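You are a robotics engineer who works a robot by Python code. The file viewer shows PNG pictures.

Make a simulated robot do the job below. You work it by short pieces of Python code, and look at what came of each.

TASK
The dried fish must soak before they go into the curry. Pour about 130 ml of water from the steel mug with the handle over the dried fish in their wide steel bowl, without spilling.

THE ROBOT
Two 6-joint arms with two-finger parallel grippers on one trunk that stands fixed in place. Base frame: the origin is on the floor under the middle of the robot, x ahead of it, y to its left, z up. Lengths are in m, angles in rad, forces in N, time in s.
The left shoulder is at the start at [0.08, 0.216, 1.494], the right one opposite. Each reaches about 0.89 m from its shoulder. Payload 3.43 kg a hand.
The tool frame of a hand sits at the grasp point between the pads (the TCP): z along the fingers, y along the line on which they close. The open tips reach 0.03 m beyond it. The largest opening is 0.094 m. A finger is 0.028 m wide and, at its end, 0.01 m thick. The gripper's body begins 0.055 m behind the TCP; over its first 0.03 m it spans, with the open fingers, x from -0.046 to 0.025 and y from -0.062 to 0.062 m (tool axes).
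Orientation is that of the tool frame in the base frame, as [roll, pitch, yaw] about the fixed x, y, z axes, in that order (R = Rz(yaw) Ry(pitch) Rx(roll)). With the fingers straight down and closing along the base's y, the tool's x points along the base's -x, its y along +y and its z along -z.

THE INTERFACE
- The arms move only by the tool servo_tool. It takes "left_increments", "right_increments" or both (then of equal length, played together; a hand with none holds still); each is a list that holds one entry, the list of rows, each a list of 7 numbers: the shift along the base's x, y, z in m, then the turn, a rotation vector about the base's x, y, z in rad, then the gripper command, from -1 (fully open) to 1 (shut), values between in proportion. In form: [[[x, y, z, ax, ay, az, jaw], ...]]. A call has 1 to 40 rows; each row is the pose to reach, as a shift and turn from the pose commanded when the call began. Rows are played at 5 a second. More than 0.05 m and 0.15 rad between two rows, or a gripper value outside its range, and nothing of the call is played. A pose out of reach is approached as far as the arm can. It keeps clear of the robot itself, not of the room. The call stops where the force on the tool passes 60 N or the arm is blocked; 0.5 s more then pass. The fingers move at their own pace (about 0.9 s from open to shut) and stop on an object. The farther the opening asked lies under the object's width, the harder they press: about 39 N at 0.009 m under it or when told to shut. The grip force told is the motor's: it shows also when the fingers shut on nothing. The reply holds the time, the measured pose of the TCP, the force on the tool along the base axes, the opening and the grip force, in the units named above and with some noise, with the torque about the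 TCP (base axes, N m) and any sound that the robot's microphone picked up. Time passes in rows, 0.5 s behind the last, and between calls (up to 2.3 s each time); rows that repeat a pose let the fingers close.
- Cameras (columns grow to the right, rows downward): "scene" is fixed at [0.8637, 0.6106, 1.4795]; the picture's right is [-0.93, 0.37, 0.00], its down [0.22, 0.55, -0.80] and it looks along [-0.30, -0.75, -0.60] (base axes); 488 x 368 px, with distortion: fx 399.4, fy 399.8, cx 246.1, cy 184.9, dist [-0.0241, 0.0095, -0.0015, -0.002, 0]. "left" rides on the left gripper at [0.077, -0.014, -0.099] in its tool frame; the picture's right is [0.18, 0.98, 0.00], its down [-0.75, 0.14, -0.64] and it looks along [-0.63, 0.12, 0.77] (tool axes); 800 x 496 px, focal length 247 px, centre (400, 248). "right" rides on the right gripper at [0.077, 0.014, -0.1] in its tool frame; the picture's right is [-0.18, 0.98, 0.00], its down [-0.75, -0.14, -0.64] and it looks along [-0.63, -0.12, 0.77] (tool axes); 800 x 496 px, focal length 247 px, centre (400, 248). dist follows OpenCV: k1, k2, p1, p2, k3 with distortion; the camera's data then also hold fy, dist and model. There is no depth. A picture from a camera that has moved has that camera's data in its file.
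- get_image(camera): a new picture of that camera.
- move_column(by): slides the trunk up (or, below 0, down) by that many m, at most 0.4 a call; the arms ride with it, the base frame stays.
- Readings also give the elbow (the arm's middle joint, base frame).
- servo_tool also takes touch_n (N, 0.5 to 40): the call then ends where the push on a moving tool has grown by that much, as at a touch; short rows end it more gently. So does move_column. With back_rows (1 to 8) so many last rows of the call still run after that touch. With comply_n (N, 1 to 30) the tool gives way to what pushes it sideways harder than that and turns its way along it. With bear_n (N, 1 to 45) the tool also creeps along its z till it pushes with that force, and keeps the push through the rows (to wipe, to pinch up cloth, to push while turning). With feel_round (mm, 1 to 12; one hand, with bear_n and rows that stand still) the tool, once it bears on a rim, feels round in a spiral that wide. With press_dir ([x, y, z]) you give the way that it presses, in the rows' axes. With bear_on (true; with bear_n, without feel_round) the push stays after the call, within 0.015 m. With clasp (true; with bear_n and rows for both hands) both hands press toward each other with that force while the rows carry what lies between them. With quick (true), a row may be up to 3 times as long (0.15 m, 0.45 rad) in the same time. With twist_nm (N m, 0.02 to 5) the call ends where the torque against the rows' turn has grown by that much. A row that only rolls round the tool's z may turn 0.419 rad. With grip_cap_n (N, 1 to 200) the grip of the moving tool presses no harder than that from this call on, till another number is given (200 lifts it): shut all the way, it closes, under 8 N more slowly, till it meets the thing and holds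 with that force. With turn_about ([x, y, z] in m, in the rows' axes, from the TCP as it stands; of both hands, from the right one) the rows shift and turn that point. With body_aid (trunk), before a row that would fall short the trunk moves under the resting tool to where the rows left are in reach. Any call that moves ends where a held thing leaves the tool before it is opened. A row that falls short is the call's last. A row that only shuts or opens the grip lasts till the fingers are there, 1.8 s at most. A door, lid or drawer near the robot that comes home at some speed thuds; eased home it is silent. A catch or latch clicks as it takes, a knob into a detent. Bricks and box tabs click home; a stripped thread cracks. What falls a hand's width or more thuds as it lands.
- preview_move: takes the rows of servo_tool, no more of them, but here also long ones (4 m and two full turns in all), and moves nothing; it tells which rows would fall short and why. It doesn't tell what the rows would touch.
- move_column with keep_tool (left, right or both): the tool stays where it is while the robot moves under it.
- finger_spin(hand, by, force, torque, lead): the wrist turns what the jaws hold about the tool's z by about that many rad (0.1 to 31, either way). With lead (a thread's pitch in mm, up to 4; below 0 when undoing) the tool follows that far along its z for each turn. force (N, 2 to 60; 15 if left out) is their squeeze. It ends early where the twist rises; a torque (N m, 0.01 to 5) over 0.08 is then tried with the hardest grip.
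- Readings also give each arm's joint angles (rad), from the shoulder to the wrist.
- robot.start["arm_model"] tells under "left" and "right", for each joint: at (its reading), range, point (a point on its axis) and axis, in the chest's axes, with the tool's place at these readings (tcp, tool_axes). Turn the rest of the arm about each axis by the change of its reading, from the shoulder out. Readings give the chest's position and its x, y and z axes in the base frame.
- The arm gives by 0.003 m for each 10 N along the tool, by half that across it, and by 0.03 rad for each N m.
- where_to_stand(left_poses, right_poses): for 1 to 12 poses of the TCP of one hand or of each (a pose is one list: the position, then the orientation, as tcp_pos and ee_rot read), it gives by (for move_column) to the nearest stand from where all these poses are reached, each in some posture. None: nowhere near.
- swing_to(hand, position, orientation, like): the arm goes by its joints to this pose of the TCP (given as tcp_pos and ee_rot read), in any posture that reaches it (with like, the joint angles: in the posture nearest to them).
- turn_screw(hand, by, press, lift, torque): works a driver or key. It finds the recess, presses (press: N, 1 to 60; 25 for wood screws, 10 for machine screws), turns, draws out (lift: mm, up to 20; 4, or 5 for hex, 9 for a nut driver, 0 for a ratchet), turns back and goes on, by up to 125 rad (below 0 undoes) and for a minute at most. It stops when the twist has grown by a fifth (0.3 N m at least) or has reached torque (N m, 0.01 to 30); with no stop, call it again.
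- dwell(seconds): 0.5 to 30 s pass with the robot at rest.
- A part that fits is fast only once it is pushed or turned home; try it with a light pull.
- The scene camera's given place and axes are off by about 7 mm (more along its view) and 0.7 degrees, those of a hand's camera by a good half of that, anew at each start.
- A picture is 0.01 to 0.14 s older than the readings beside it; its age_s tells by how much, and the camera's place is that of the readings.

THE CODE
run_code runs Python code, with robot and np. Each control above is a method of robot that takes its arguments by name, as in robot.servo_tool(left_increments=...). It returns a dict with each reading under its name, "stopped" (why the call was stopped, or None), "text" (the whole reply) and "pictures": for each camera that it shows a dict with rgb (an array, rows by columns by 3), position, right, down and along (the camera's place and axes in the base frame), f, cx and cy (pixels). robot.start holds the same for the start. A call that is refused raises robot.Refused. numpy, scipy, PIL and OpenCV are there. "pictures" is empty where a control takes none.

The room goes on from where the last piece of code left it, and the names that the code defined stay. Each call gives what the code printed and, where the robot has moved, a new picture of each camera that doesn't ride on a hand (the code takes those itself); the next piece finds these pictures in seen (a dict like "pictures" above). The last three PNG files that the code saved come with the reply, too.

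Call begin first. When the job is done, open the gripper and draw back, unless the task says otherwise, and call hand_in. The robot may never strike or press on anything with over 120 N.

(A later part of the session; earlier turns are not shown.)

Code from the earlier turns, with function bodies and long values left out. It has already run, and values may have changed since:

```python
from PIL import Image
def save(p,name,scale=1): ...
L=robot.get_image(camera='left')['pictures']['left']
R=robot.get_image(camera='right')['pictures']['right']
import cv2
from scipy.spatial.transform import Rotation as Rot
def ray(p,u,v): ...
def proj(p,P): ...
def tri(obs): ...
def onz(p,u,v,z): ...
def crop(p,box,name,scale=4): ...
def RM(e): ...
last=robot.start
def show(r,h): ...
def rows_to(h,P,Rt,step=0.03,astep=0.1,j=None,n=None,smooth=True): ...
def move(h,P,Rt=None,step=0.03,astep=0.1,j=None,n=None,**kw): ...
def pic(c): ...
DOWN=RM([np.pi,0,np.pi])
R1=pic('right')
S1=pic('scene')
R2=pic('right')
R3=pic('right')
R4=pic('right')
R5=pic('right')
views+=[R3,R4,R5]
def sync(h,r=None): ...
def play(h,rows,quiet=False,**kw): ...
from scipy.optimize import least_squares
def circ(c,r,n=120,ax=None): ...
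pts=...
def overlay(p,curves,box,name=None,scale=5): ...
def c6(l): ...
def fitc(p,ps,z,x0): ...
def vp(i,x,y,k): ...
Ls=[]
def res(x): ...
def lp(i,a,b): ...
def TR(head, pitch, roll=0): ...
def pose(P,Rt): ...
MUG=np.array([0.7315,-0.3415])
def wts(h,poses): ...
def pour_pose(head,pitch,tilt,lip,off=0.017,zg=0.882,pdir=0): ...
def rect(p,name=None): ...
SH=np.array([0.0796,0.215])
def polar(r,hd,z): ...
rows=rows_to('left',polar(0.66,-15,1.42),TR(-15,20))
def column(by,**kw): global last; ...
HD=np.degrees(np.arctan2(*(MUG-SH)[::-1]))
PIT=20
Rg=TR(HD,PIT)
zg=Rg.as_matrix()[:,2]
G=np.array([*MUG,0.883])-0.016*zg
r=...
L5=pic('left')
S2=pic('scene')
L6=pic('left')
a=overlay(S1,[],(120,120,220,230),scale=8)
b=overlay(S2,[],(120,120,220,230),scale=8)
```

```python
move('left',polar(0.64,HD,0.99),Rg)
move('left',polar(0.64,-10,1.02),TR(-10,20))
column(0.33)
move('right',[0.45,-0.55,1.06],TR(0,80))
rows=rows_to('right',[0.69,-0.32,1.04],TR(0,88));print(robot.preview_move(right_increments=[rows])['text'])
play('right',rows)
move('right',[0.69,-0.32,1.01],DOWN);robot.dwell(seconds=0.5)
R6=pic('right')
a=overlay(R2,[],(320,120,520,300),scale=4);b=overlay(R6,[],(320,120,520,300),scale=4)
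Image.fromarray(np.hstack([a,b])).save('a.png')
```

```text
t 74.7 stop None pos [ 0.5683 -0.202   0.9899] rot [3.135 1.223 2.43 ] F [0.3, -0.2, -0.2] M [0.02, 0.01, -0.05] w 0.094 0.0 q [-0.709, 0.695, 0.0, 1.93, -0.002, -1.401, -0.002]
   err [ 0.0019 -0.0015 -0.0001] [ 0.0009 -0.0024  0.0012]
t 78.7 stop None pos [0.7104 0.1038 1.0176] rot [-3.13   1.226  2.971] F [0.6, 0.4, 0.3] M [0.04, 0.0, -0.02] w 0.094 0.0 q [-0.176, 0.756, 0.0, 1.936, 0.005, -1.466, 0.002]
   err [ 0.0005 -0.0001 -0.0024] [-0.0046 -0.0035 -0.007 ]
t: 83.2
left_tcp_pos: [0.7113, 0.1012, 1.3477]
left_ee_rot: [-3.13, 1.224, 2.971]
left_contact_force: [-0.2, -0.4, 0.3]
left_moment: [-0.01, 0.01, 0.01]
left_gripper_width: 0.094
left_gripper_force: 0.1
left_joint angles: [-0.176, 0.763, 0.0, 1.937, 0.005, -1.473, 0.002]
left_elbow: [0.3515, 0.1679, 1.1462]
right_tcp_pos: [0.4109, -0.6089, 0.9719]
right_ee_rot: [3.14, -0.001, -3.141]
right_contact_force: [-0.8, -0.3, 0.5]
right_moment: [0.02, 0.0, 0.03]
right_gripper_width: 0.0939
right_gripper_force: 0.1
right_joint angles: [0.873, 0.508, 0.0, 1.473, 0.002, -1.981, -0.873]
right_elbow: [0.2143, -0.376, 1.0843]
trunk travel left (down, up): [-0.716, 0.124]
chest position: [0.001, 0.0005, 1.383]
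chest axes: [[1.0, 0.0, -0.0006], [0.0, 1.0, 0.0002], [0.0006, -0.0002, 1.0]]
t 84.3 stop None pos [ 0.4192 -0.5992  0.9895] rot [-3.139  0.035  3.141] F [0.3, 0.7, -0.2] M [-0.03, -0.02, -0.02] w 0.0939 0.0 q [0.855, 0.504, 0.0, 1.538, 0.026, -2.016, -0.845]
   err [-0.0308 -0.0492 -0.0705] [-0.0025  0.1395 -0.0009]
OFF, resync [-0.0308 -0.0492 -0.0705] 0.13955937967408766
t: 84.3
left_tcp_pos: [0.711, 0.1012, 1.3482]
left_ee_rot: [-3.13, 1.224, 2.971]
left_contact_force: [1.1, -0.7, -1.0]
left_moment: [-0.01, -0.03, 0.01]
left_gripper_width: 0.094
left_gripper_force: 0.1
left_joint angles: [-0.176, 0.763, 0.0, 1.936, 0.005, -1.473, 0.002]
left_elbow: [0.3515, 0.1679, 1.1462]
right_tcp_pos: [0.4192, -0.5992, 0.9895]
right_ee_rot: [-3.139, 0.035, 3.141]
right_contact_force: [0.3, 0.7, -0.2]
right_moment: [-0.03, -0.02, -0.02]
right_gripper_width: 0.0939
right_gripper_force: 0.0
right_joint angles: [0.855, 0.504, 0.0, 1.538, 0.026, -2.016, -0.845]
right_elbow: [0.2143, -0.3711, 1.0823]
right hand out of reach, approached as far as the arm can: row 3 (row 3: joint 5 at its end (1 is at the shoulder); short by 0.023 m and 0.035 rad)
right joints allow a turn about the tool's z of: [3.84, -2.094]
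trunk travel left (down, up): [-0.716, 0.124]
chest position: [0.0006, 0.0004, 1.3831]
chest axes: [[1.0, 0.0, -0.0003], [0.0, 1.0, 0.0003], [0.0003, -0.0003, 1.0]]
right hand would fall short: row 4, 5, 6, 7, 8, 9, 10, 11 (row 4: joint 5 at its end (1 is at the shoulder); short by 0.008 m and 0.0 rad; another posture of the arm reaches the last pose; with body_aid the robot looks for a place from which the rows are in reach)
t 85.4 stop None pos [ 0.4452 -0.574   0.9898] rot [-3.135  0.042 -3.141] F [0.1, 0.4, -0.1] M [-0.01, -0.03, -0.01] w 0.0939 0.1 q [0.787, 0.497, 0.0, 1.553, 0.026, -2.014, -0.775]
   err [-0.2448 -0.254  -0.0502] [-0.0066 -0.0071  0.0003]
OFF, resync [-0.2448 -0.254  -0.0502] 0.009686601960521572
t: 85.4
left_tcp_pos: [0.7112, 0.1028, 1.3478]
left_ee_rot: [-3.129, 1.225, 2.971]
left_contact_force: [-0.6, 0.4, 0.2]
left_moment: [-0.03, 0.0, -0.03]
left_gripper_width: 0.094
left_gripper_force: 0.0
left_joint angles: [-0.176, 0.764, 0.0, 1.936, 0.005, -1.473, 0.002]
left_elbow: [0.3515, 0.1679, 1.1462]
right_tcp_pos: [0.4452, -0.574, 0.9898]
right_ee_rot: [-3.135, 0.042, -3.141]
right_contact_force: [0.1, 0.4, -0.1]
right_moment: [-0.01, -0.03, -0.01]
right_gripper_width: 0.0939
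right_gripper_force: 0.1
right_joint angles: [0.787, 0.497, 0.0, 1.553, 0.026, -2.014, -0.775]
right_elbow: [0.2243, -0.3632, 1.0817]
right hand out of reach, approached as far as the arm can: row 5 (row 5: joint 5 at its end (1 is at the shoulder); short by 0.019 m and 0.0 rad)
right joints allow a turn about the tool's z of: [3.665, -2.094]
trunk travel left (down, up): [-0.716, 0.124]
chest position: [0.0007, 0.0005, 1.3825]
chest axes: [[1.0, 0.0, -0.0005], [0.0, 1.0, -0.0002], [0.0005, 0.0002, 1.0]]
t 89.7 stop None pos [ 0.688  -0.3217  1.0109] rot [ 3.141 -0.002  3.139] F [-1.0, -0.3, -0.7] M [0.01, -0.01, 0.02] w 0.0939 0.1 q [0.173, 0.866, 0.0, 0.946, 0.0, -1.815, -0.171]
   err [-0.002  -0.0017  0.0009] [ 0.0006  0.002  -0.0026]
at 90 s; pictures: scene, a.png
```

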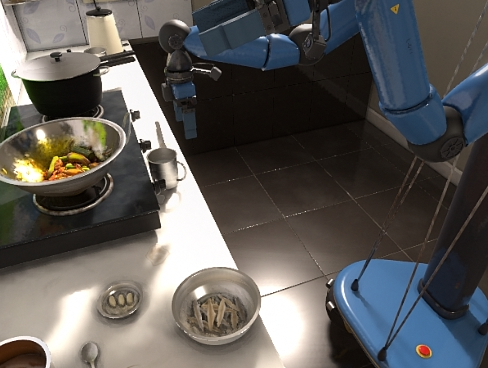

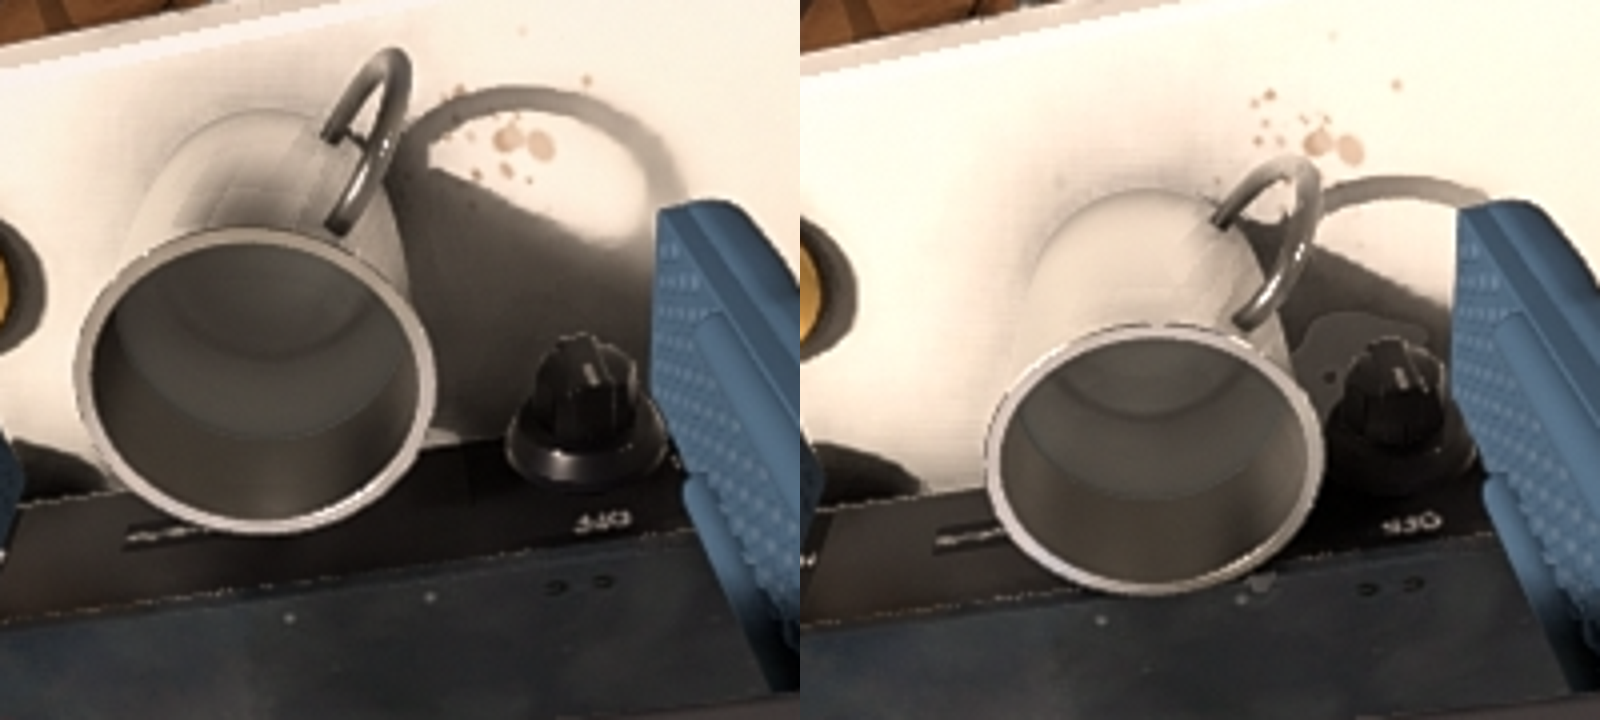

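```python
vs=[R6]
for P in ([0.73,-0.305,1.02],[0.72,-0.38,1.03],[0.72,-0.24,1.03]):
    rows=rows_to('right',P,DOWN);t=robot.preview_move(right_increments=[rows])['text'];print(t)
    if 'every row' in t:
        play('right',rows);robot.dwell(seconds=0.5);vs.append(pic('right'))
move('right',[0.68,-0.33,1.04],DOWN)
ims=[];cens=[]
for p in vs:
    u,v=proj(p,[0.755,-0.32,0.895])[0].astype(int);cens.append((u,v))
    ims.append(overlay(p,[],(u-80,v-80,u+80,v+80),scale=5))
Image.fromarray(np.vstack([np.hstack(ims[:2]),np.hstack(ims[2:])])).save('a.png')
```

```text
every row is in reach
t 91.2 stop None pos [ 0.7295 -0.3071  1.0185] rot [ 3.141 -0.004  3.139] F [0.3, 0.4, 0.0] M [0.0, 0.01, 0.01] w 0.0939 0.0 q [0.14, 1.08, 0.0, 0.546, 0.0, -1.63, -0.138]
   err [-0.0005 -0.0021 -0.0015] [ 0.0006  0.004  -0.0026]
every row is in reach
t 93.1 stop None pos [ 0.7197 -0.3816  1.0302] rot [ 3.139 -0.002  3.139] F [0.2, -0.5, -0.5] M [-0.02, -0.01, -0.03] w 0.0939 0.0 q [0.253, 1.11, 0.0, 0.515, 0.0, -1.628, -0.251]
   err [-0.0003 -0.0016  0.0002] [ 0.0026  0.002  -0.0026]
every row is in reach
t 95.6 stop None pos [ 0.7201 -0.2417  1.0294] rot [ 3.141 -0.002  3.139] F [-0.5, 0.3, -0.4] M [0.02, -0.01, 0.04] w 0.0939 0.0 q [0.04, 0.983, 0.0, 0.777, 0.0, -1.761, -0.038]
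   err [ 0.0001 -0.0017 -0.0006] [ 0.0006  0.002  -0.0026]
t 97.7 stop None pos [ 0.678  -0.3326  1.0405] rot [ 3.139 -0.002  3.139] F [-0.3, -0.2, -0.8] M [0.0, 0.0, 0.03] w 0.0939 0.1 q [0.192, 0.86, 0.0, 1.054, 0.0, -1.916, -0.19]
   err [-0.002  -0.0026  0.0005] [ 0.0026  0.002  -0.0026]
at 98 s; pictures: scene, a.png
```

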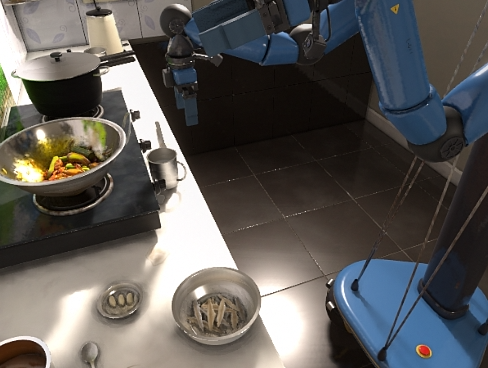

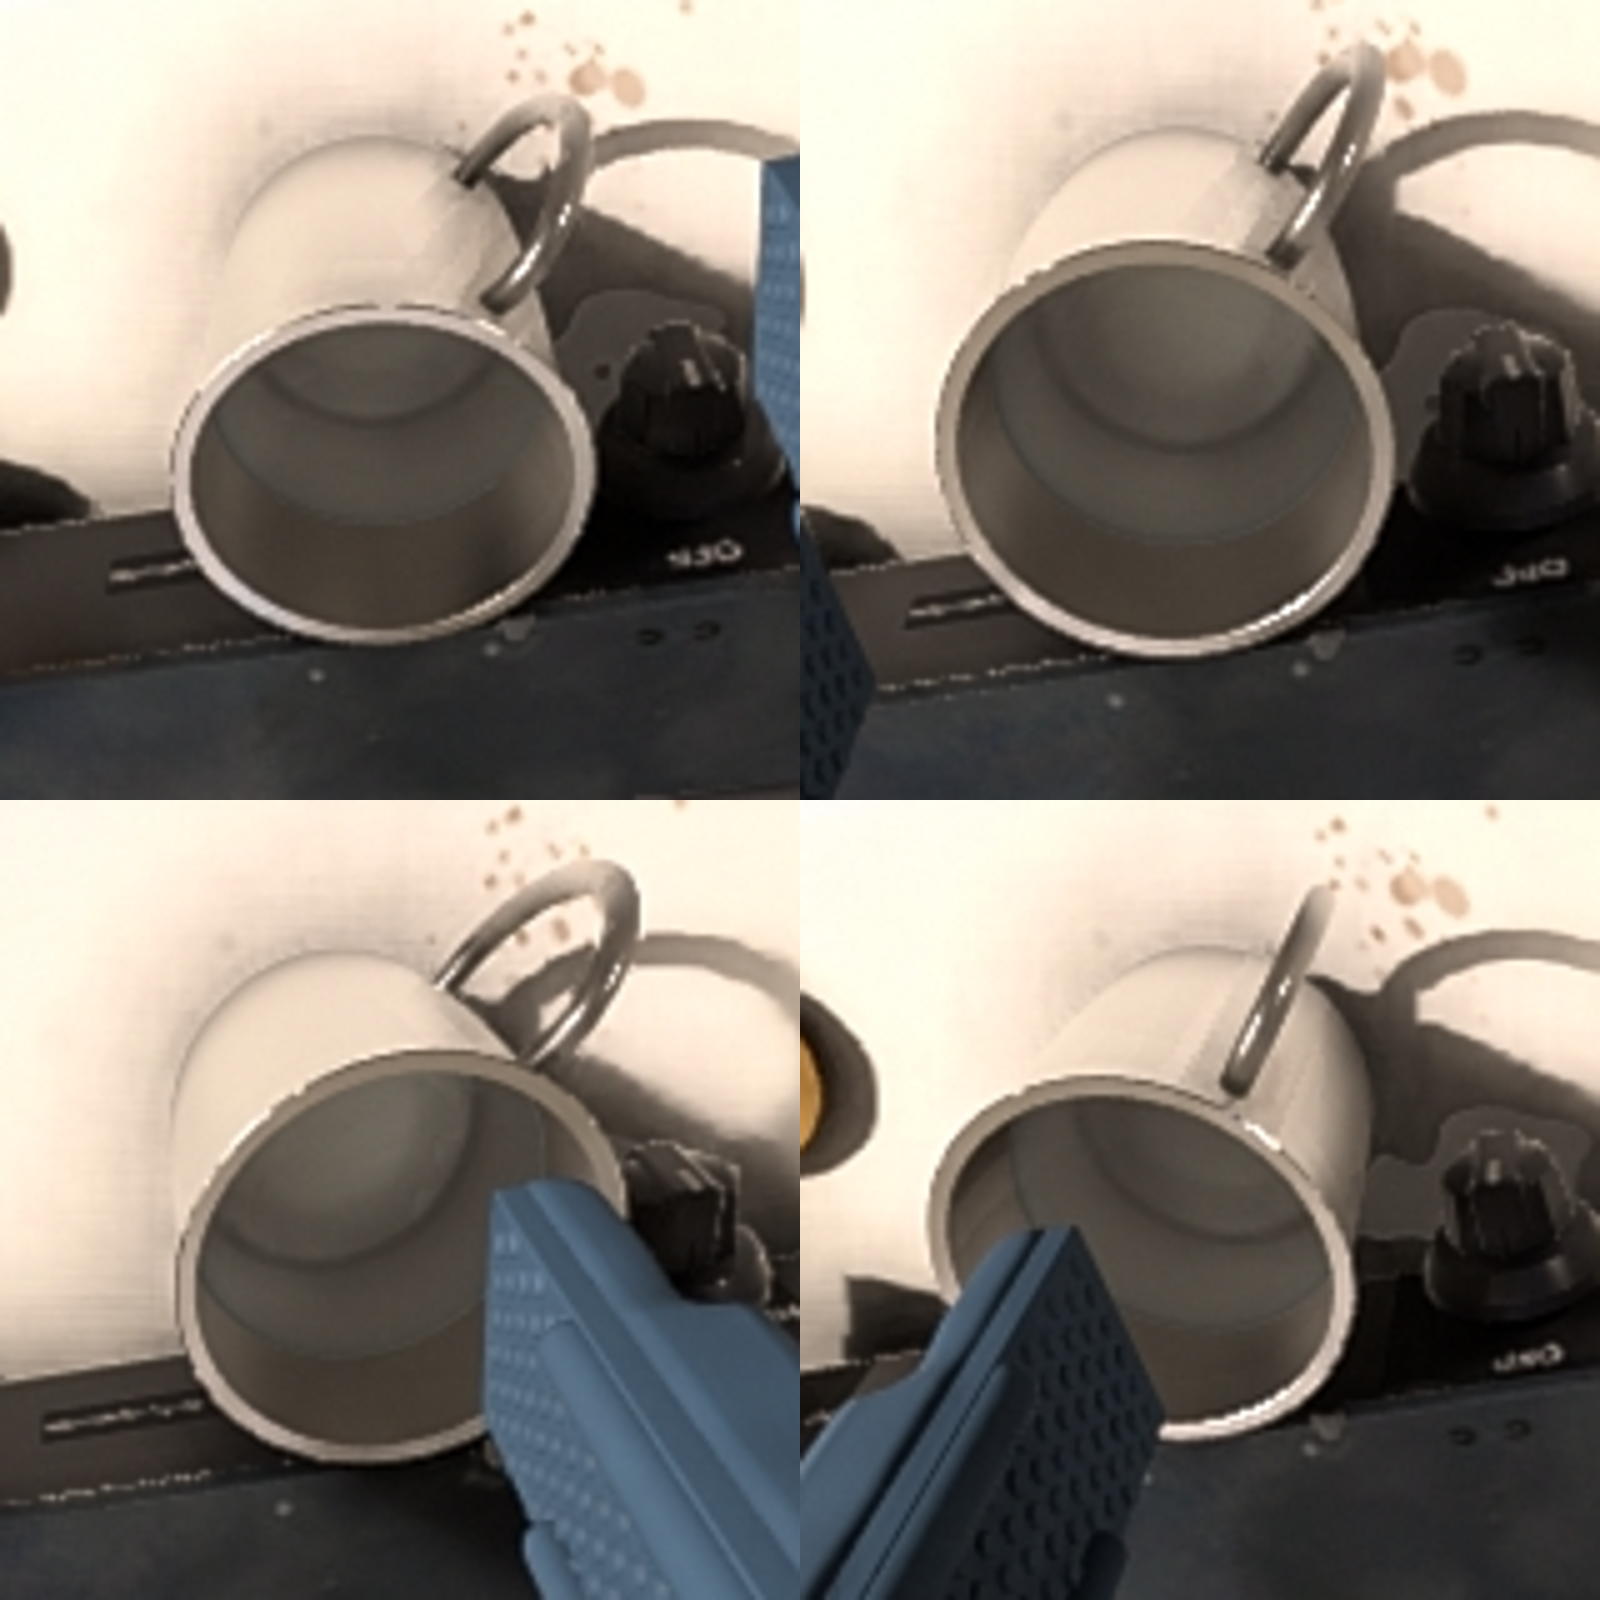

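```python
def q(i,a,b): return (vs[i],cens[i][0]-80+(a-800*(i%2))/5-.5,cens[i][1]-80+(b-800*(i//2))/5-.5)
outer={0:[(170,470),(215,372),(300,318),(385,304),(480,320),(560,380),(598,470),(555,570),(470,625),(380,643),(280,622),(205,565)],
1:[(936,440),(975,330),(1060,262),(1160,239),(1270,264),(1355,335),(1396,450),(1360,565),(1270,637),(1160,659),(1050,628),(970,550)],
2:[(175,1290),(220,1165),(320,1080),(440,1049),(540,1070),(605,1125),(220,1405),(350,1463),(450,1450)],
3:[(927,1225),(970,1125),(1090,1074),(1200,1092),(1300,1160),(1356,1290),(1310,1400),(1200,1441)]}
inner={0:[(189,470),(240,378),(385,322),(530,380),(576,468),(520,575),(380,626),(240,570)],
1:[(958,440),(1010,330),(1160,263),(1310,330),(1371,450),(1310,580),(1160,638),(1020,580)],
2:[(196,1290),(270,1145),(440,1072),(560,1115),(250,1408),(350,1444)],
3:[(947,1225),(1000,1128),(1095,1094),(1250,1148),(1331,1290),(1280,1397),(1200,1421)]}
wat={0:[(213,425),(250,475),(310,513),(380,525),(450,515),(510,475),(548,420)],
1:[(993,380),(1020,460),(1090,522),(1170,542),(1250,525),(1320,470),(1350,405)],
2:[(205,1295),(260,1345),(335,1360),(410,1345),(470,1305),(545,1150)],
3:[(1012,1150),(1025,1215),(1140,1317),(1220,1333),(1290,1315),(1322,1285)]}
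def rr(D,c,z,r): return [np.hypot(*(onz(*q(i,a,b),z)[:2]-c))-r for i,ps in D.items() for a,b in ps]
g=least_squares(lambda x:rr(outer,x[:2],x[2],x[3])+rr(inner,x[:2],x[2],x[4]),[.755,-.32,.92,.041,.037]);print(g.x,np.std(g.fun))
M2=g.x.copy()
w=least_squares(lambda x:rr(wat,M2[:2],x[0],x[1]),[.886,.037]);print('water',w.x,np.std(w.fun),M2[2]-w.x[0])
a_=tri([q(0,495,298),q(1,1283,256),q(2,527,1058),q(3,1236,1083)]);b_=tri([q(0,463,175),q(1,1268,162),q(2,442,985)])
print(a_,b_,np.degrees(np.arctan2(*(a_[0][:2]-M2[:2])[::-1])),np.degrees(np.arctan2(*(b_[0][:2]-M2[:2])[::-1])))
print('knob tip',tri([q(0,680,335),q(1,1512,332),q(2,665,1150),q(3,1495,1140)]))
print('knob mark',tri([q(0,688,370),q(1,1515,362),q(2,682,1185),q(3,1493,1168)]))
print('OFF',tri([q(0,705,553),q(1,1532,572),q(3,1527,1357)]))
print('dot',tri([q(0,316,676),q(1,1116,701),q(2,284,1508)]))
print('knob skirt',[onz(*q(1,a,b),0.865) for a,b in[(1407,500),(1445,430),(1500,530)]])
```

```text
[ 0.7552 -0.3261  0.9221  0.0408  0.0365] 0.0009606529484765827
water [0.8882 0.036 ] 0.0014196333267861483 0.03385980218473417
(array([ 0.726 , -0.3001,  0.9074]), [0.0006722674927480825, 0.0007164027584416674, 0.0007406878433094146, 0.00047573446871006334]) (array([ 0.7281, -0.3016,  0.8477]), [0.0003772496206085481, 0.0015290528661185841, 0.0013695230932274103]) 138.32211296666088 137.87600708981472
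knob tip (array([ 0.7638, -0.2589,  0.8701]), [0.0006547395077928666, 0.0023412220088800543, 0.0018299409654299542, 0.0011129330198797753])
knob mark (array([ 0.7656, -0.2596,  0.8815]), [0.0007057263495036623, 0.002186008205927395, 0.002566560231264542, 0.0015000499202296495])
OFF (array([ 0.802 , -0.2598,  0.9008]), [0.0006928195539347467, 0.00034796597315885606, 0.00034865220098465196])
dot (array([ 0.8108, -0.3505,  0.9139]), [0.0006819561826995956, 0.0014191648915299444, 0.0007665495041330371])
knob skirt [array([ 0.8008, -0.2821,  0.865 ]), array([ 0.7847, -0.272 ,  0.865 ]), array([ 0.8129, -0.2614,  0.865 ])]
at 98 s; pictures: none, as the robot has not moved
```

```python
move('right',[0.55,-0.50,1.02],TR(-25,80))
move('right',[0.40,-0.62,1.0],TR(-50,80))
MUG2=M2[:2].copy()
def handle_pts(c,ang,z0=0.922):
    a=np.radians(ang);d=np.array([np.cos(a),np.sin(a),0])
    return np.array([[*c,0]+r*d+[0,0,z+z0-0.92] for r,z in[(.038,.905),(.048,.909),(.058,.905),(.064,.897),(.066,.883),(.062,.867),(.052,.853),(.038,.847)]])
def toolpts(r,h,pts):
    return np.array(r[h+'_tcp_pos'])+RM(r[h+'_ee_rot']).apply(pts)
r0={'left_tcp_pos':[0.6427,-0.2651,0.9252],'left_ee_rot':[3.135,1.224,2.428]}
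fp=[[x,y,z] for y in(-.047,.047) for x in(-.014,.014) for z in np.linspace(-0.02,0.03,26)]
overlay(L6,[circ([*MUG2,0.922],0.0408),circ([*MUG2,0.829],0.036),handle_pts(MUG2,138),toolpts(r0,'left',fp)],(280,50,560,310),'a.png',5);
```

```text
t 100.5 stop None pos [ 0.5498 -0.5021  1.02  ] rot [-3.141  0.173  2.708] F [-0.3, -0.5, 0.2] M [0.0, 0.02, 0.0] w 0.0939 0.1 q [0.555, 0.552, 0.0, 1.552, 0.023, -1.929, -0.112]
   err [-0.0002 -0.0021  0.    ] [0.0001 0.0016 0.0026]
t 102.9 stop None pos [ 0.3972 -0.6213  0.998 ] rot [3.135 0.173 2.267] F [0.4, 0.9, 0.0] M [0.02, 0.01, -0.01] w 0.0939 0.0 q [0.909, 0.442, 0.0, 1.665, 0.012, -1.934, -0.03]
   err [-0.0028 -0.0013 -0.002 ] [ 0.0053 -0.004  -0.0008]
at 103 s; pictures: scene, a.png
```

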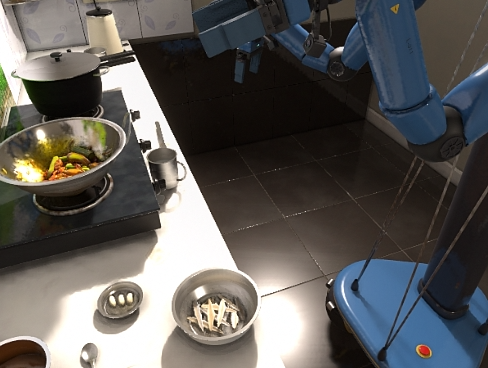

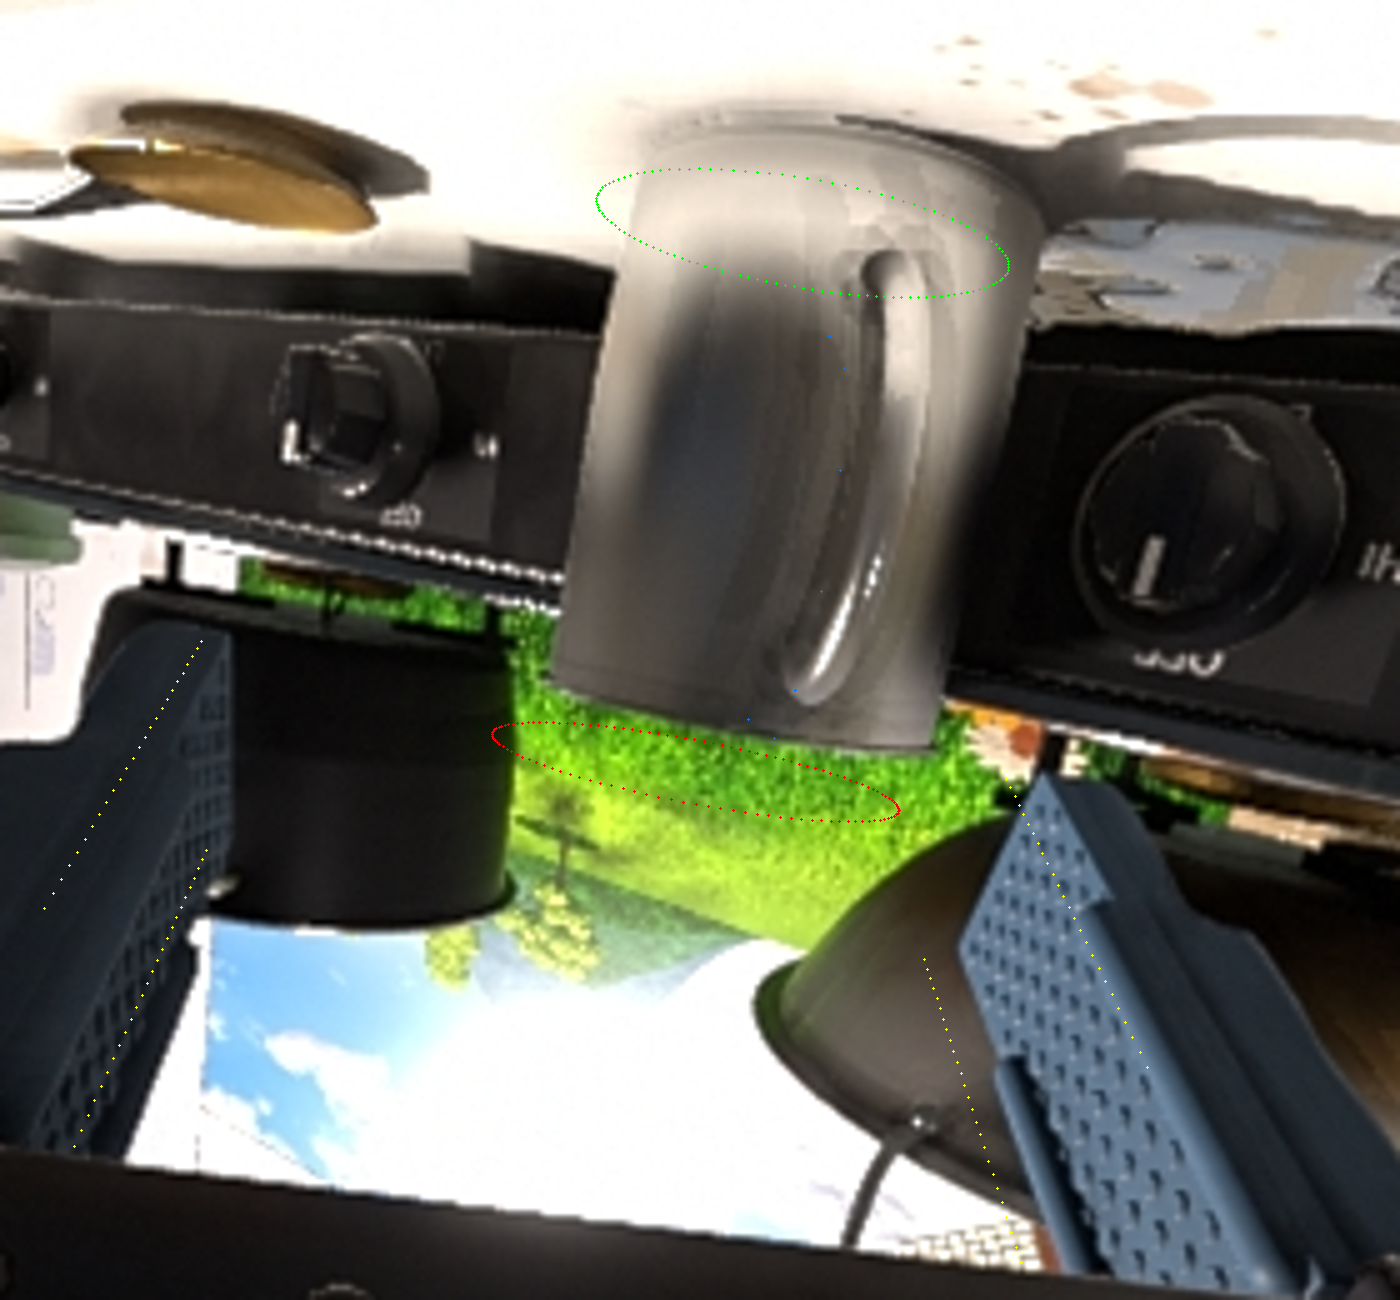

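```python
def camR(p): return np.stack([p['right'],p['down'],p['along']],1)
def corr(p,c):
    Rm=camR(p);q_=dict(p);q_['position']=np.array(p['position'])+Rm@c[:3]
    R2_=Rm@Rot.from_rotvec(c[3:]).as_matrix();q_['right'],q_['down'],q_['along']=R2_.T;return q_
sift=cv2.SIFT_create(4000,contrastThreshold=0.02)
def feats(p,h):
    g_=cv2.cvtColor(p['rgb'],cv2.COLOR_RGB2GRAY);m=np.full(g_.shape,255,np.uint8)
    poly=np.array([(490,255),(735,300),(905,470),(930,570),(1030,744),(190,744),(280,480),(410,290)])/1.5
    if h=='right': poly=np.stack([800-poly[:,0],poly[:,1]],1)
    cv2.fillPoly(m,[poly.astype(np.int32)],0)
    k,d=sift.detectAndCompute(g_,m);return np.array([a.pt for a in k])-0.25,d
allv=[('left',p) for p in [L,*Ls,L6]]+[('right',p) for p in [R,R1,R2,R3,R4,R5,*vs]]
F=[feats(p,h) for h,p in allv]
def rays(p,uv):
    d=np.c_[(uv[:,0]-p['cx'])/p['f'],(uv[:,1]-p['cy'])/p['f'],np.ones(len(uv))]@camR(p).T
    return d/np.linalg.norm(d,axis=1,keepdims=True)
def epi(pa,pb,ua,ub):
    da,db=rays(pa,ua),rays(pb,ub);t=np.array(pb['position'])-pa['position'];t/=np.linalg.norm(t)
    na=np.cross(t,da);nb=np.cross(t,db)
    return (na*db).sum(1)/np.sqrt((na**2).sum(1)+(nb**2).sum(1))*247
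bf=cv2.BFMatcher();pairs=[]
for i in range(len(allv)):
    for j in range(i+1,len(allv)):
        if np.linalg.norm(allv[i][1]['position']-allv[j][1]['position'])<0.04: continue
        m=[a for a,b in bf.knnMatch(F[i][1],F[j][1],k=2) if a.distance<0.7*b.distance]
        if len(m)<3: continue
        ua=F[i][0][[a.queryIdx for a in m]];ub=F[j][0][[a.trainIdx for a in m]]
        ok=np.abs(epi(allv[i][1],allv[j][1],ua,ub))<7
        if ok.sum()>=3: pairs.append((i,j,ua[ok],ub[ok]))
print(sum(len(p[2]) for p in pairs),[(i,j,len(a)) for i,j,a,b in pairs if i<6 and j>=5])
fc=[[.014,-.047,.03],[-.014,-.047,.03],[.014,.047,.03],[-.014,.047,.03]]
fl=np.array([(232,632),(232,850),(1043,770),(958,945)])/5+[280,50]-.5
fr=np.array([(462,305),(488,357),(726,258),(724,322)])/1.5-.5
rR={'right_tcp_pos':[0.6895,-0.3195,1.0105],'right_ee_rot':[3.141,-0.001,-3.14]}
print(proj(R2,toolpts(rR,'right',fc))-fr, proj(L6,toolpts(r0,'left',fc))-fl)
# shared marks
def l6(a,b): return (5,280+a/5-.5,50+b/5-.5)
def vq(i,a,b): return (12+i,*q(i,a,b)[1:])
marks=[[l6(1150,565),vq(0,688,370),vq(1,1515,362),vq(2,682,1185),vq(3,1493,1168)],
[l6(1180,660),vq(0,705,553),vq(1,1532,572),vq(3,1527,1357)],
[l6(1180,93),vq(0,628,88),vq(1,1448,74),vq(3,1450,897),(1,93/1.5,100/1.5)][:4],
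[l6(1268,34),vq(0,713,7),vq(3,1492,812)],
[l6(968,40),vq(0,527,18),vq(2,514,817),vq(3,1338,826)],
[l6(880,272),vq(0,463,175),vq(1,1268,162),vq(2,442,985)],
[(5,1077/1.5,358/1.5),(8,922/1.5,357/1.5),(10,1058/1.5,330/1.5),(7,863/1.5,291/1.5),(1,252/1.5,271/1.5)]]
def resid(x,verbose=False):
    c={'left':x[:6],'right':x[6:12]};V=[corr(p,c[h]) for h,p in allv]
    out=[epi(V[i],V[j],a,b)*0.7 for i,j,a,b in pairs]
    f1=(proj(V[5],toolpts(r0,'left',fc))-fl).ravel();f2=(proj(V[8],toolpts(rR,'right',fc))-fr).ravel()
    out+=[f1,f2]
    for m in marks:
        X,_=tri([(V[i],u,v) for i,u,v in m]);e=np.concatenate([proj(V[i],X)[0]-[u,v] for i,u,v in m]);out.append(e)
        if verbose: print(X,np.round(e,1))
    if verbose: print(f1,f2)
    out.append(x/np.tile([.004]*3+[.007]*3,2))
    return np.concatenate(out)
cal=least_squares(resid,np.zeros(12),loss='soft_l1',x_scale=0.005);print(cal.x);resid(cal.x,True)
CAL={'left':cal.x[:6],'right':cal.x[6:]}
```

```text
2742 [(0, 5, 3), (0, 9, 4), (0, 10, 4), (1, 7, 6), (1, 8, 3), (1, 9, 5), (1, 11, 4), (1, 12, 3), (1, 13, 3), (1, 14, 5), (1, 15, 4), (2, 7, 4), (2, 8, 3), (2, 12, 4), (2, 13, 3), (2, 14, 9), (3, 7, 7), (3, 9, 7), (3, 11, 8), (3, 13, 5), (3, 14, 6), (3, 15, 3), (4, 6, 4), (4, 7, 3), (4, 8, 3), (4, 10, 3), (4, 11, 3)]
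[[ 8.4161  0.5091]
 [ 8.0446  2.4228]
 [-5.4591  3.4628]
 [-4.6944  3.3706]] [[-6.0083  1.8343]
 [-5.0909  0.1413]
 [-7.3067  1.8163]
 [-6.6573  2.9838]]
[-0.0031  0.0012 -0.001  -0.0001 -0.0008  0.0036 -0.0007 -0.0006  0.0116
  0.0015  0.0108 -0.0023]
[ 0.7717 -0.2588  0.873 ] [-0.1 -0.1 -0.1 -0.6 -1.   1.8  1.1 -2.2  0.5  1. ]
[ 0.8115 -0.2584  0.8876] [-0.5  0.2 -0.2 -0.8 -0.1  0.6  0.7  0.2]
[ 0.7283 -0.261   0.8197] [-0.1  0.7 -0.6 -0.9  0.   0.6  0.6  0.2]
[ 0.7124 -0.2461  0.8214] [ 2.3  3.7 -4.  -1.1  2.3  0. ]
[ 0.7097 -0.2824  0.8195] [ 0.7  0.9 -0.6 -0.2 -0.4 -0.8  0.7  0.6]
[ 0.7343 -0.301   0.8392] [ 0.2  0.1 -0.5 -0.2  0.3  1.3  0.3 -1.2]
[ 0.811  -0.1149  0.9001] [ 0.5 -0.5 -0.2 -0.1 -1.9 -0.   1.8 -0.2 -0.8  0.1]
[ 0.0945  0.4071  0.4573 -1.3851 -2.6788 -0.2758 -2.2922  0.9227] [-0.335  -2.2793  1.2782  2.9246  0.4777 -1.3201  0.0238  2.5734]
at 103 s; pictures: none, as the robot has not moved
```

```python
vs_raw=list(vs);vs=[corr(p,CAL['right']) for p in vs_raw]
Ls_raw=list(Ls);Ls=[corr(p,CAL['left']) for p in Ls_raw]
g=least_squares(lambda x:rr(outer,x[:2],x[2],x[3])+rr(inner,x[:2],x[2],x[4]),[.755,-.32,.92,.041,.037]);print('mug now',g.x,np.std(g.fun));M2=g.x.copy()
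w=least_squares(lambda x:rr(wat,M2[:2],x[0],x[1]),[.886,.037]);print('water',w.x,np.std(w.fun),M2[2]-w.x[0])
a_=tri([q(0,495,298),q(1,1283,256),q(2,527,1058),q(3,1236,1083)]);print(a_,np.degrees(np.arctan2(*(a_[0][:2]-M2[:2])[::-1])))
print('knob tip',tri([q(0,680,335),q(1,1512,332),q(2,665,1150),q(3,1495,1140)]))
vc=[corr(p,CAL['right']) for p in views]
def res0(x): return [np.hypot(*(onz(vc[i],u-.5,v-.5,x[2])[:2]-x[:2]))-x[3] for i,ps in pts.items() for u,v in ps]
f0=least_squares(res0,[0.72,-0.32,0.92,0.04]);print('mug at first',f0.x,np.std(f0.fun));M0=f0.x.copy()
g=least_squares(res,[0.76,0.15,0.89,0.09]);print('bowl',g.x,np.std(g.fun)); B=g.x
print('fish tip',tri([lp(0,352,298),lp(1,1156,298),lp(2,343,1098),lp(3,1147,1068)]))
print('ring',tri([lp(0,510,714),lp(1,1390,732),lp(2,436,1492)]))
def cpic(c):
    p=pic(c);return corr(p,CAL[c]) if c in CAL else p
MUG2=M2[:2].copy()
overlay(corr(L6,CAL['left']),[circ(M2[:3],M2[3]),circ([*MUG2,0.82],0.035),handle_pts(MUG2,138,M2[2]),toolpts(r0,'left',fp)],(280,50,560,310),'a.png',5);
```

```text
mug now [ 0.7622 -0.3256  0.9125  0.0408  0.0365] 0.000837213417889087
water [0.8785 0.0361] 0.0013573127148878606 0.033985809973119396
(array([ 0.7326, -0.2997,  0.8981]), [0.0006952278862943075, 0.0005252319090693011, 0.0005929143976839979, 0.00020279187486479662]) 138.76093365625957
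knob tip (array([ 0.7699, -0.258 ,  0.8614]), [0.0006115193706666661, 0.0021115987841277546, 0.001532306857876617, 0.0008393549191832947])
mug at first [ 0.7387 -0.3416  0.9102  0.0409] 0.00102339781814231
bowl [0.7599 0.1492 0.8693 0.0833] 0.0008474001377749325
fish tip (array([0.7414, 0.1237, 0.8353]), [0.0004202703469168835, 0.0006074262692166996, 0.00032515529956815553, 0.0004773674469548447])
ring (array([0.9306, 0.2176, 0.8198]), [0.0013391215699127294, 0.0006935771306620678, 0.000657454033641843])
at 103 s; pictures: a.png
```

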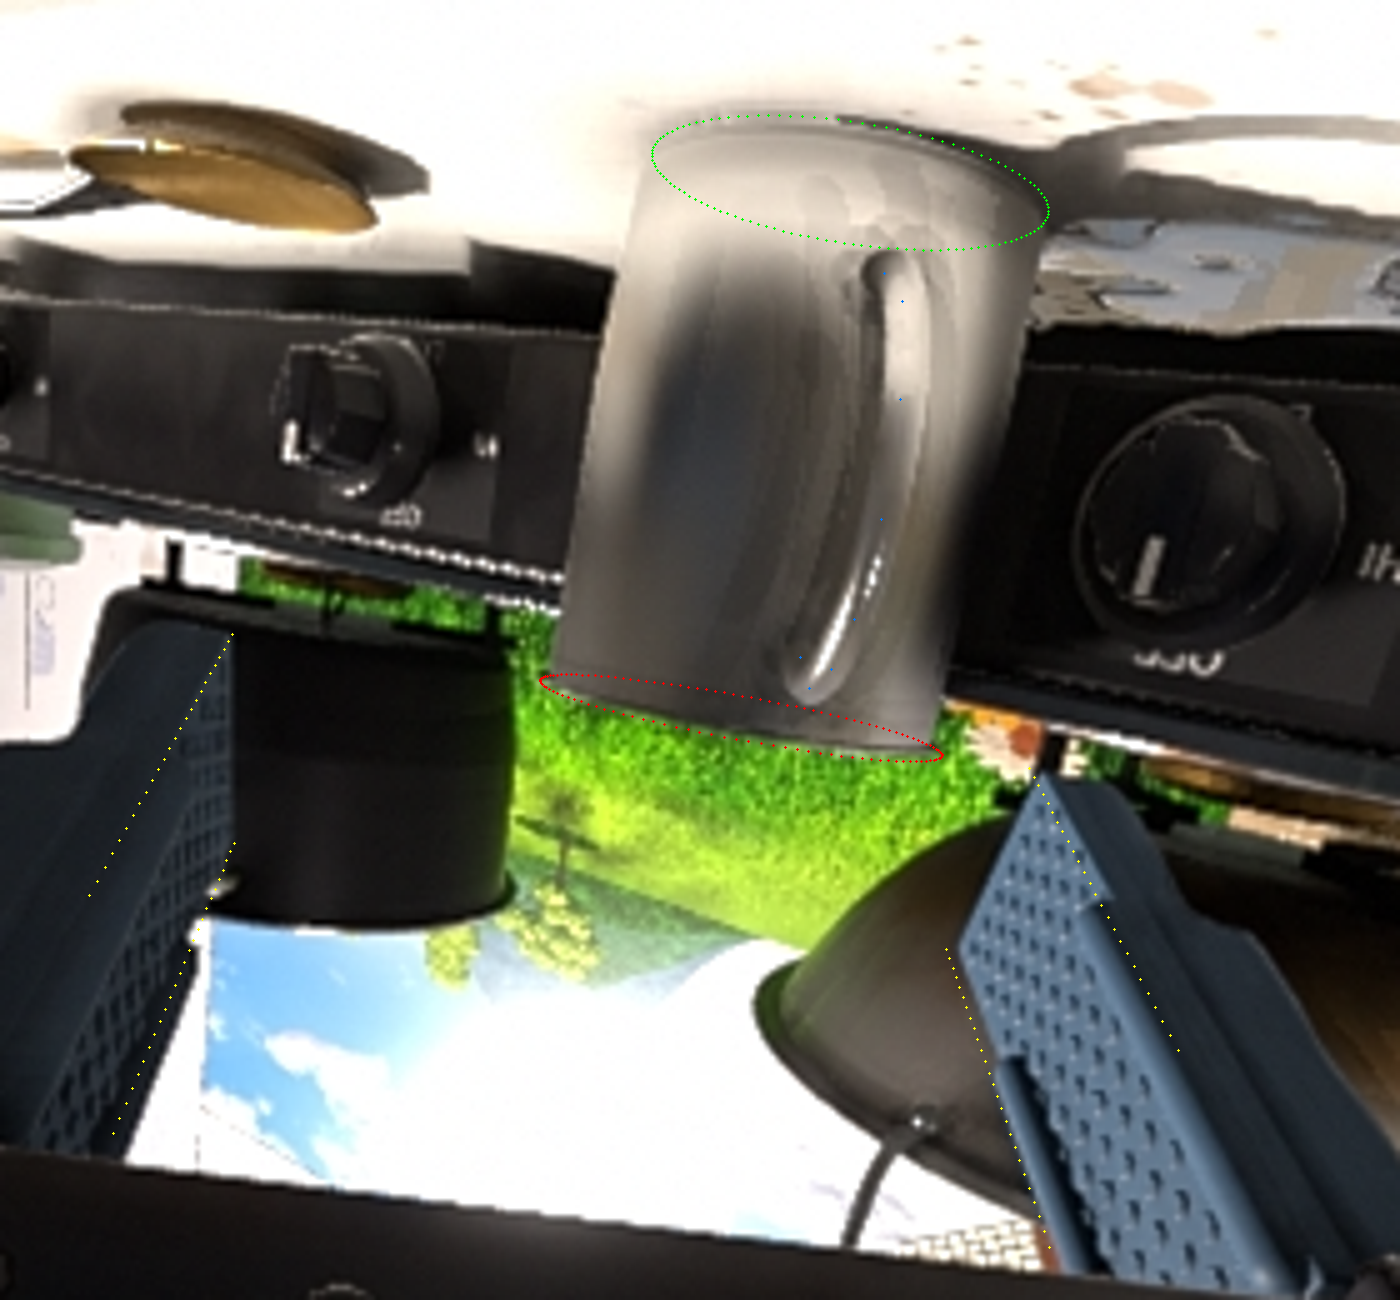

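```python
column(-0.33)
HH=-41.0
Rh=TR(HH,20);zh=Rh.as_matrix()[:,2]
dh=np.array([np.cos(np.radians(138.5)),np.sin(np.radians(138.5)),0])
Hp=np.array([*MUG2,0.877])+0.049*dh-0.03*zh;print(Hp)
move('left',polar(0.66,-38,1.0),Rh,step=0.025)
Sa=pic('scene')
move('left',Hp-0.06*zh,Rh,step=0.015,j=0.0)
r=robot.dwell(seconds=2);print(r['text'])
L7=cpic('left');Sb=pic('scene')
def fpts(r,h='left'):
    w=r[h+'_gripper_width']/2
    return toolpts(r,h,[[x,y,z] for y in(-w,w) for x in(-.014,.014) for z in np.linspace(-0.02,0.03,26)])
overlay(L7,[circ([*MUG2,0.911],0.040),circ([*MUG2,0.82],0.035),handle_pts(MUG2,138.5,0.912),fpts(r)],(280,50,560,310),'a.png',5);
```

```text
t: 107.5
left_tcp_pos: [0.7102, 0.1021, 1.0185]
left_ee_rot: [-3.13, 1.227, 2.972]
left_contact_force: [0.3, 0.3, 1.1]
left_moment: [-0.02, -0.01, 0.0]
left_gripper_width: 0.094
left_gripper_force: 0.0
left_joint angles: [-0.176, 0.759, 0.0, 1.936, 0.005, -1.47, 0.002]
left_elbow: [0.3514, 0.1659, 0.8177]
right_tcp_pos: [0.3993, -0.6212, 0.6699]
right_ee_rot: [3.138, 0.174, 2.27]
right_contact_force: [0.4, 0.3, 0.1]
right_moment: [0.03, -0.01, 0.01]
right_gripper_width: 0.0939
right_gripper_force: 0.0
right_joint angles: [0.908, 0.442, 0.0, 1.662, 0.01, -1.929, -0.031]
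right_elbow: [0.1954, -0.361, 0.7418]
trunk travel left (down, up): [-0.386, 0.454]
chest position: [0.0003, -0.0002, 1.056]
chest axes: [[1.0, 0.0, -0.0003], [0.0, 1.0, 0.0001], [0.0003, -0.0001, 1.0]]
[ 0.7042 -0.2746  0.8873]
t 111.9 stop None pos [ 0.5997 -0.1925  0.9989] rot [3.13  1.22  2.419] F [-1.1, -0.3, 0.8] M [0.03, 0.0, 0.01] w 0.094 0.1 q [-0.646, 0.754, 0.0, 1.855, 0.063, -1.391, -0.038]
   err [ 0.     -0.0012 -0.0011] [ 0.0041 -0.0013  0.0039]
t 114.7 stop None pos [ 0.661  -0.2383  0.9069] rot [3.13  1.218 2.419] F [0.7, 0.1, -0.9] M [0.0, -0.01, -0.03] w 0.047 0.1 q [-0.646, 0.74, 0.0, 1.491, 0.073, -1.016, -0.066]
   err [-0.0006 -0.0007 -0.0009] [0.0055 0.0002 0.0039]
t: 116.7
left_tcp_pos: [0.6609, -0.2382, 0.9072]
left_ee_rot: [3.13, 1.22, 2.419]
left_contact_force: [0.2, 0.4, 0.0]
left_mean force: [0.08, -0.07, -0.01]
left_moment: [-0.01, -0.02, 0.01]
left_gripper_width: 0.047
left_gripper_force: 0.0
left_joint angles: [-0.646, 0.74, 0.0, 1.492, 0.073, -1.016, -0.066]
left_elbow: [0.2981, 0.053, 0.8124]
right_tcp_pos: [0.4002, -0.621, 0.6696]
right_ee_rot: [3.138, 0.174, 2.27]
right_contact_force: [-0.1, 0.3, -0.3]
right_mean force: [0.26, -0.03, -0.06]
right_moment: [0.01, -0.02, -0.02]
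right_gripper_width: 0.0939
right_gripper_force: 0.0
right_joint angles: [0.908, 0.44, 0.0, 1.662, 0.01, -1.927, -0.031]
right_elbow: [0.1954, -0.361, 0.7418]
trunk travel left (down, up): [-0.386, 0.454]
chest position: [0.0002, -0.0003, 1.056]
chest axes: [[1.0, 0.0, -0.0002], [0.0, 1.0, 0.0002], [0.0002, -0.0002, 1.0]]
at 117 s; pictures: scene, a.png
```

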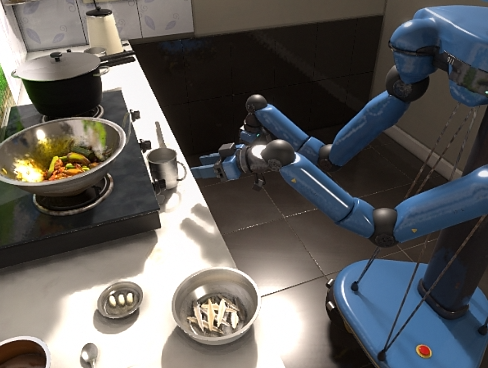

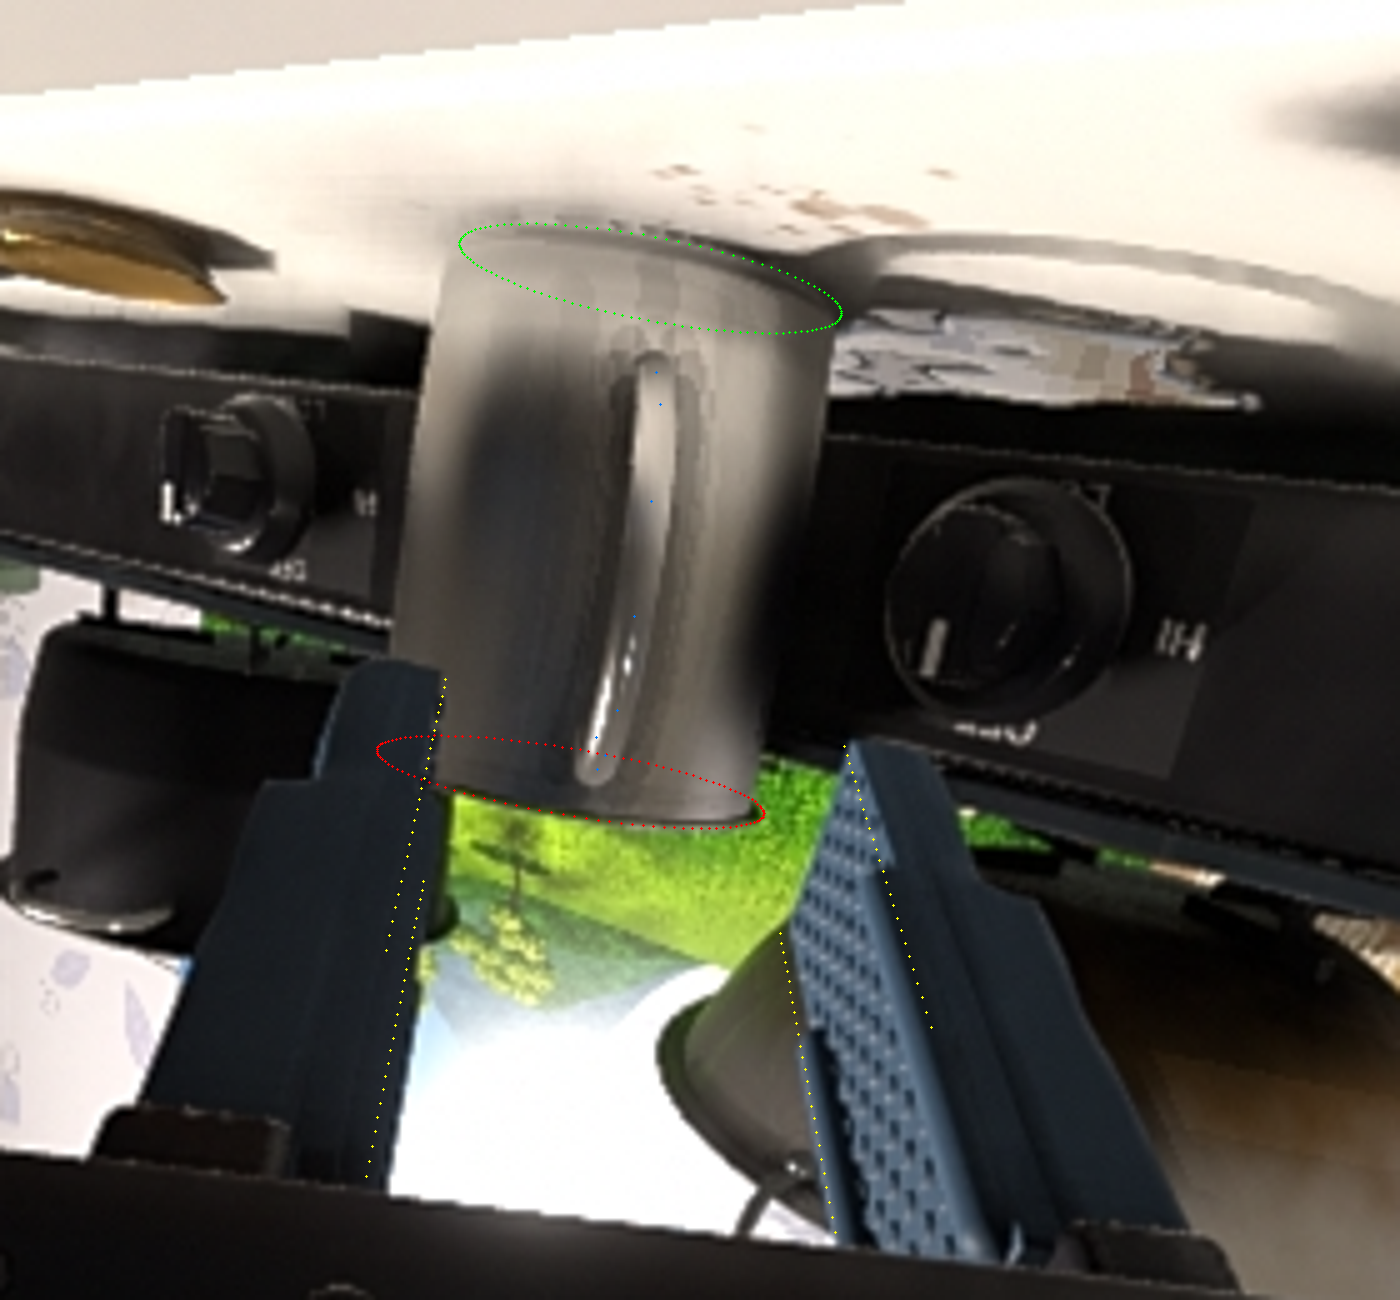

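```python
move('left',Hp+[0,0.0005,0.001],Rh,step=0.008,j=0.3)
r=robot.dwell(seconds=1.5);show(r,'left');print(r['left_mean force'])
L8=cpic('left');Sb=pic('scene')
overlay(L8,[circ([*MUG2,0.911],0.040),circ([*MUG2,0.82],0.035),handle_pts(MUG2,138.5,0.912),fpts(r)],(280,70,560,330),'a.png',5);
overlay(Sb,[],(120,120,240,220),'b.png',8);
```

```text
t 120.1 stop None pos [ 0.7032 -0.2732  0.8884] rot [3.132 1.218 2.419] F [0.5, 0.3, 0.6] M [0.05, 0.02, 0.01] w 0.033 0.1 q [-0.649, 0.869, 0.0, 1.171, 0.079, -0.826, -0.08]
   err [-0.001   0.0009  0.0001] [0.0049 0.0006 0.002 ]
t 121.6 stop None pos [ 0.7031 -0.2731  0.8885] rot [3.13  1.218 2.419] F [-0.8, -0.6, -0.7] M [-0.02, 0.0, -0.02] w 0.033 0.0 q [-0.649, 0.867, 0.0, 1.173, 0.079, -0.826, -0.08]
[0.03, 0.02, -0.05]
at 122 s; pictures: scene, a.png, b.png
```

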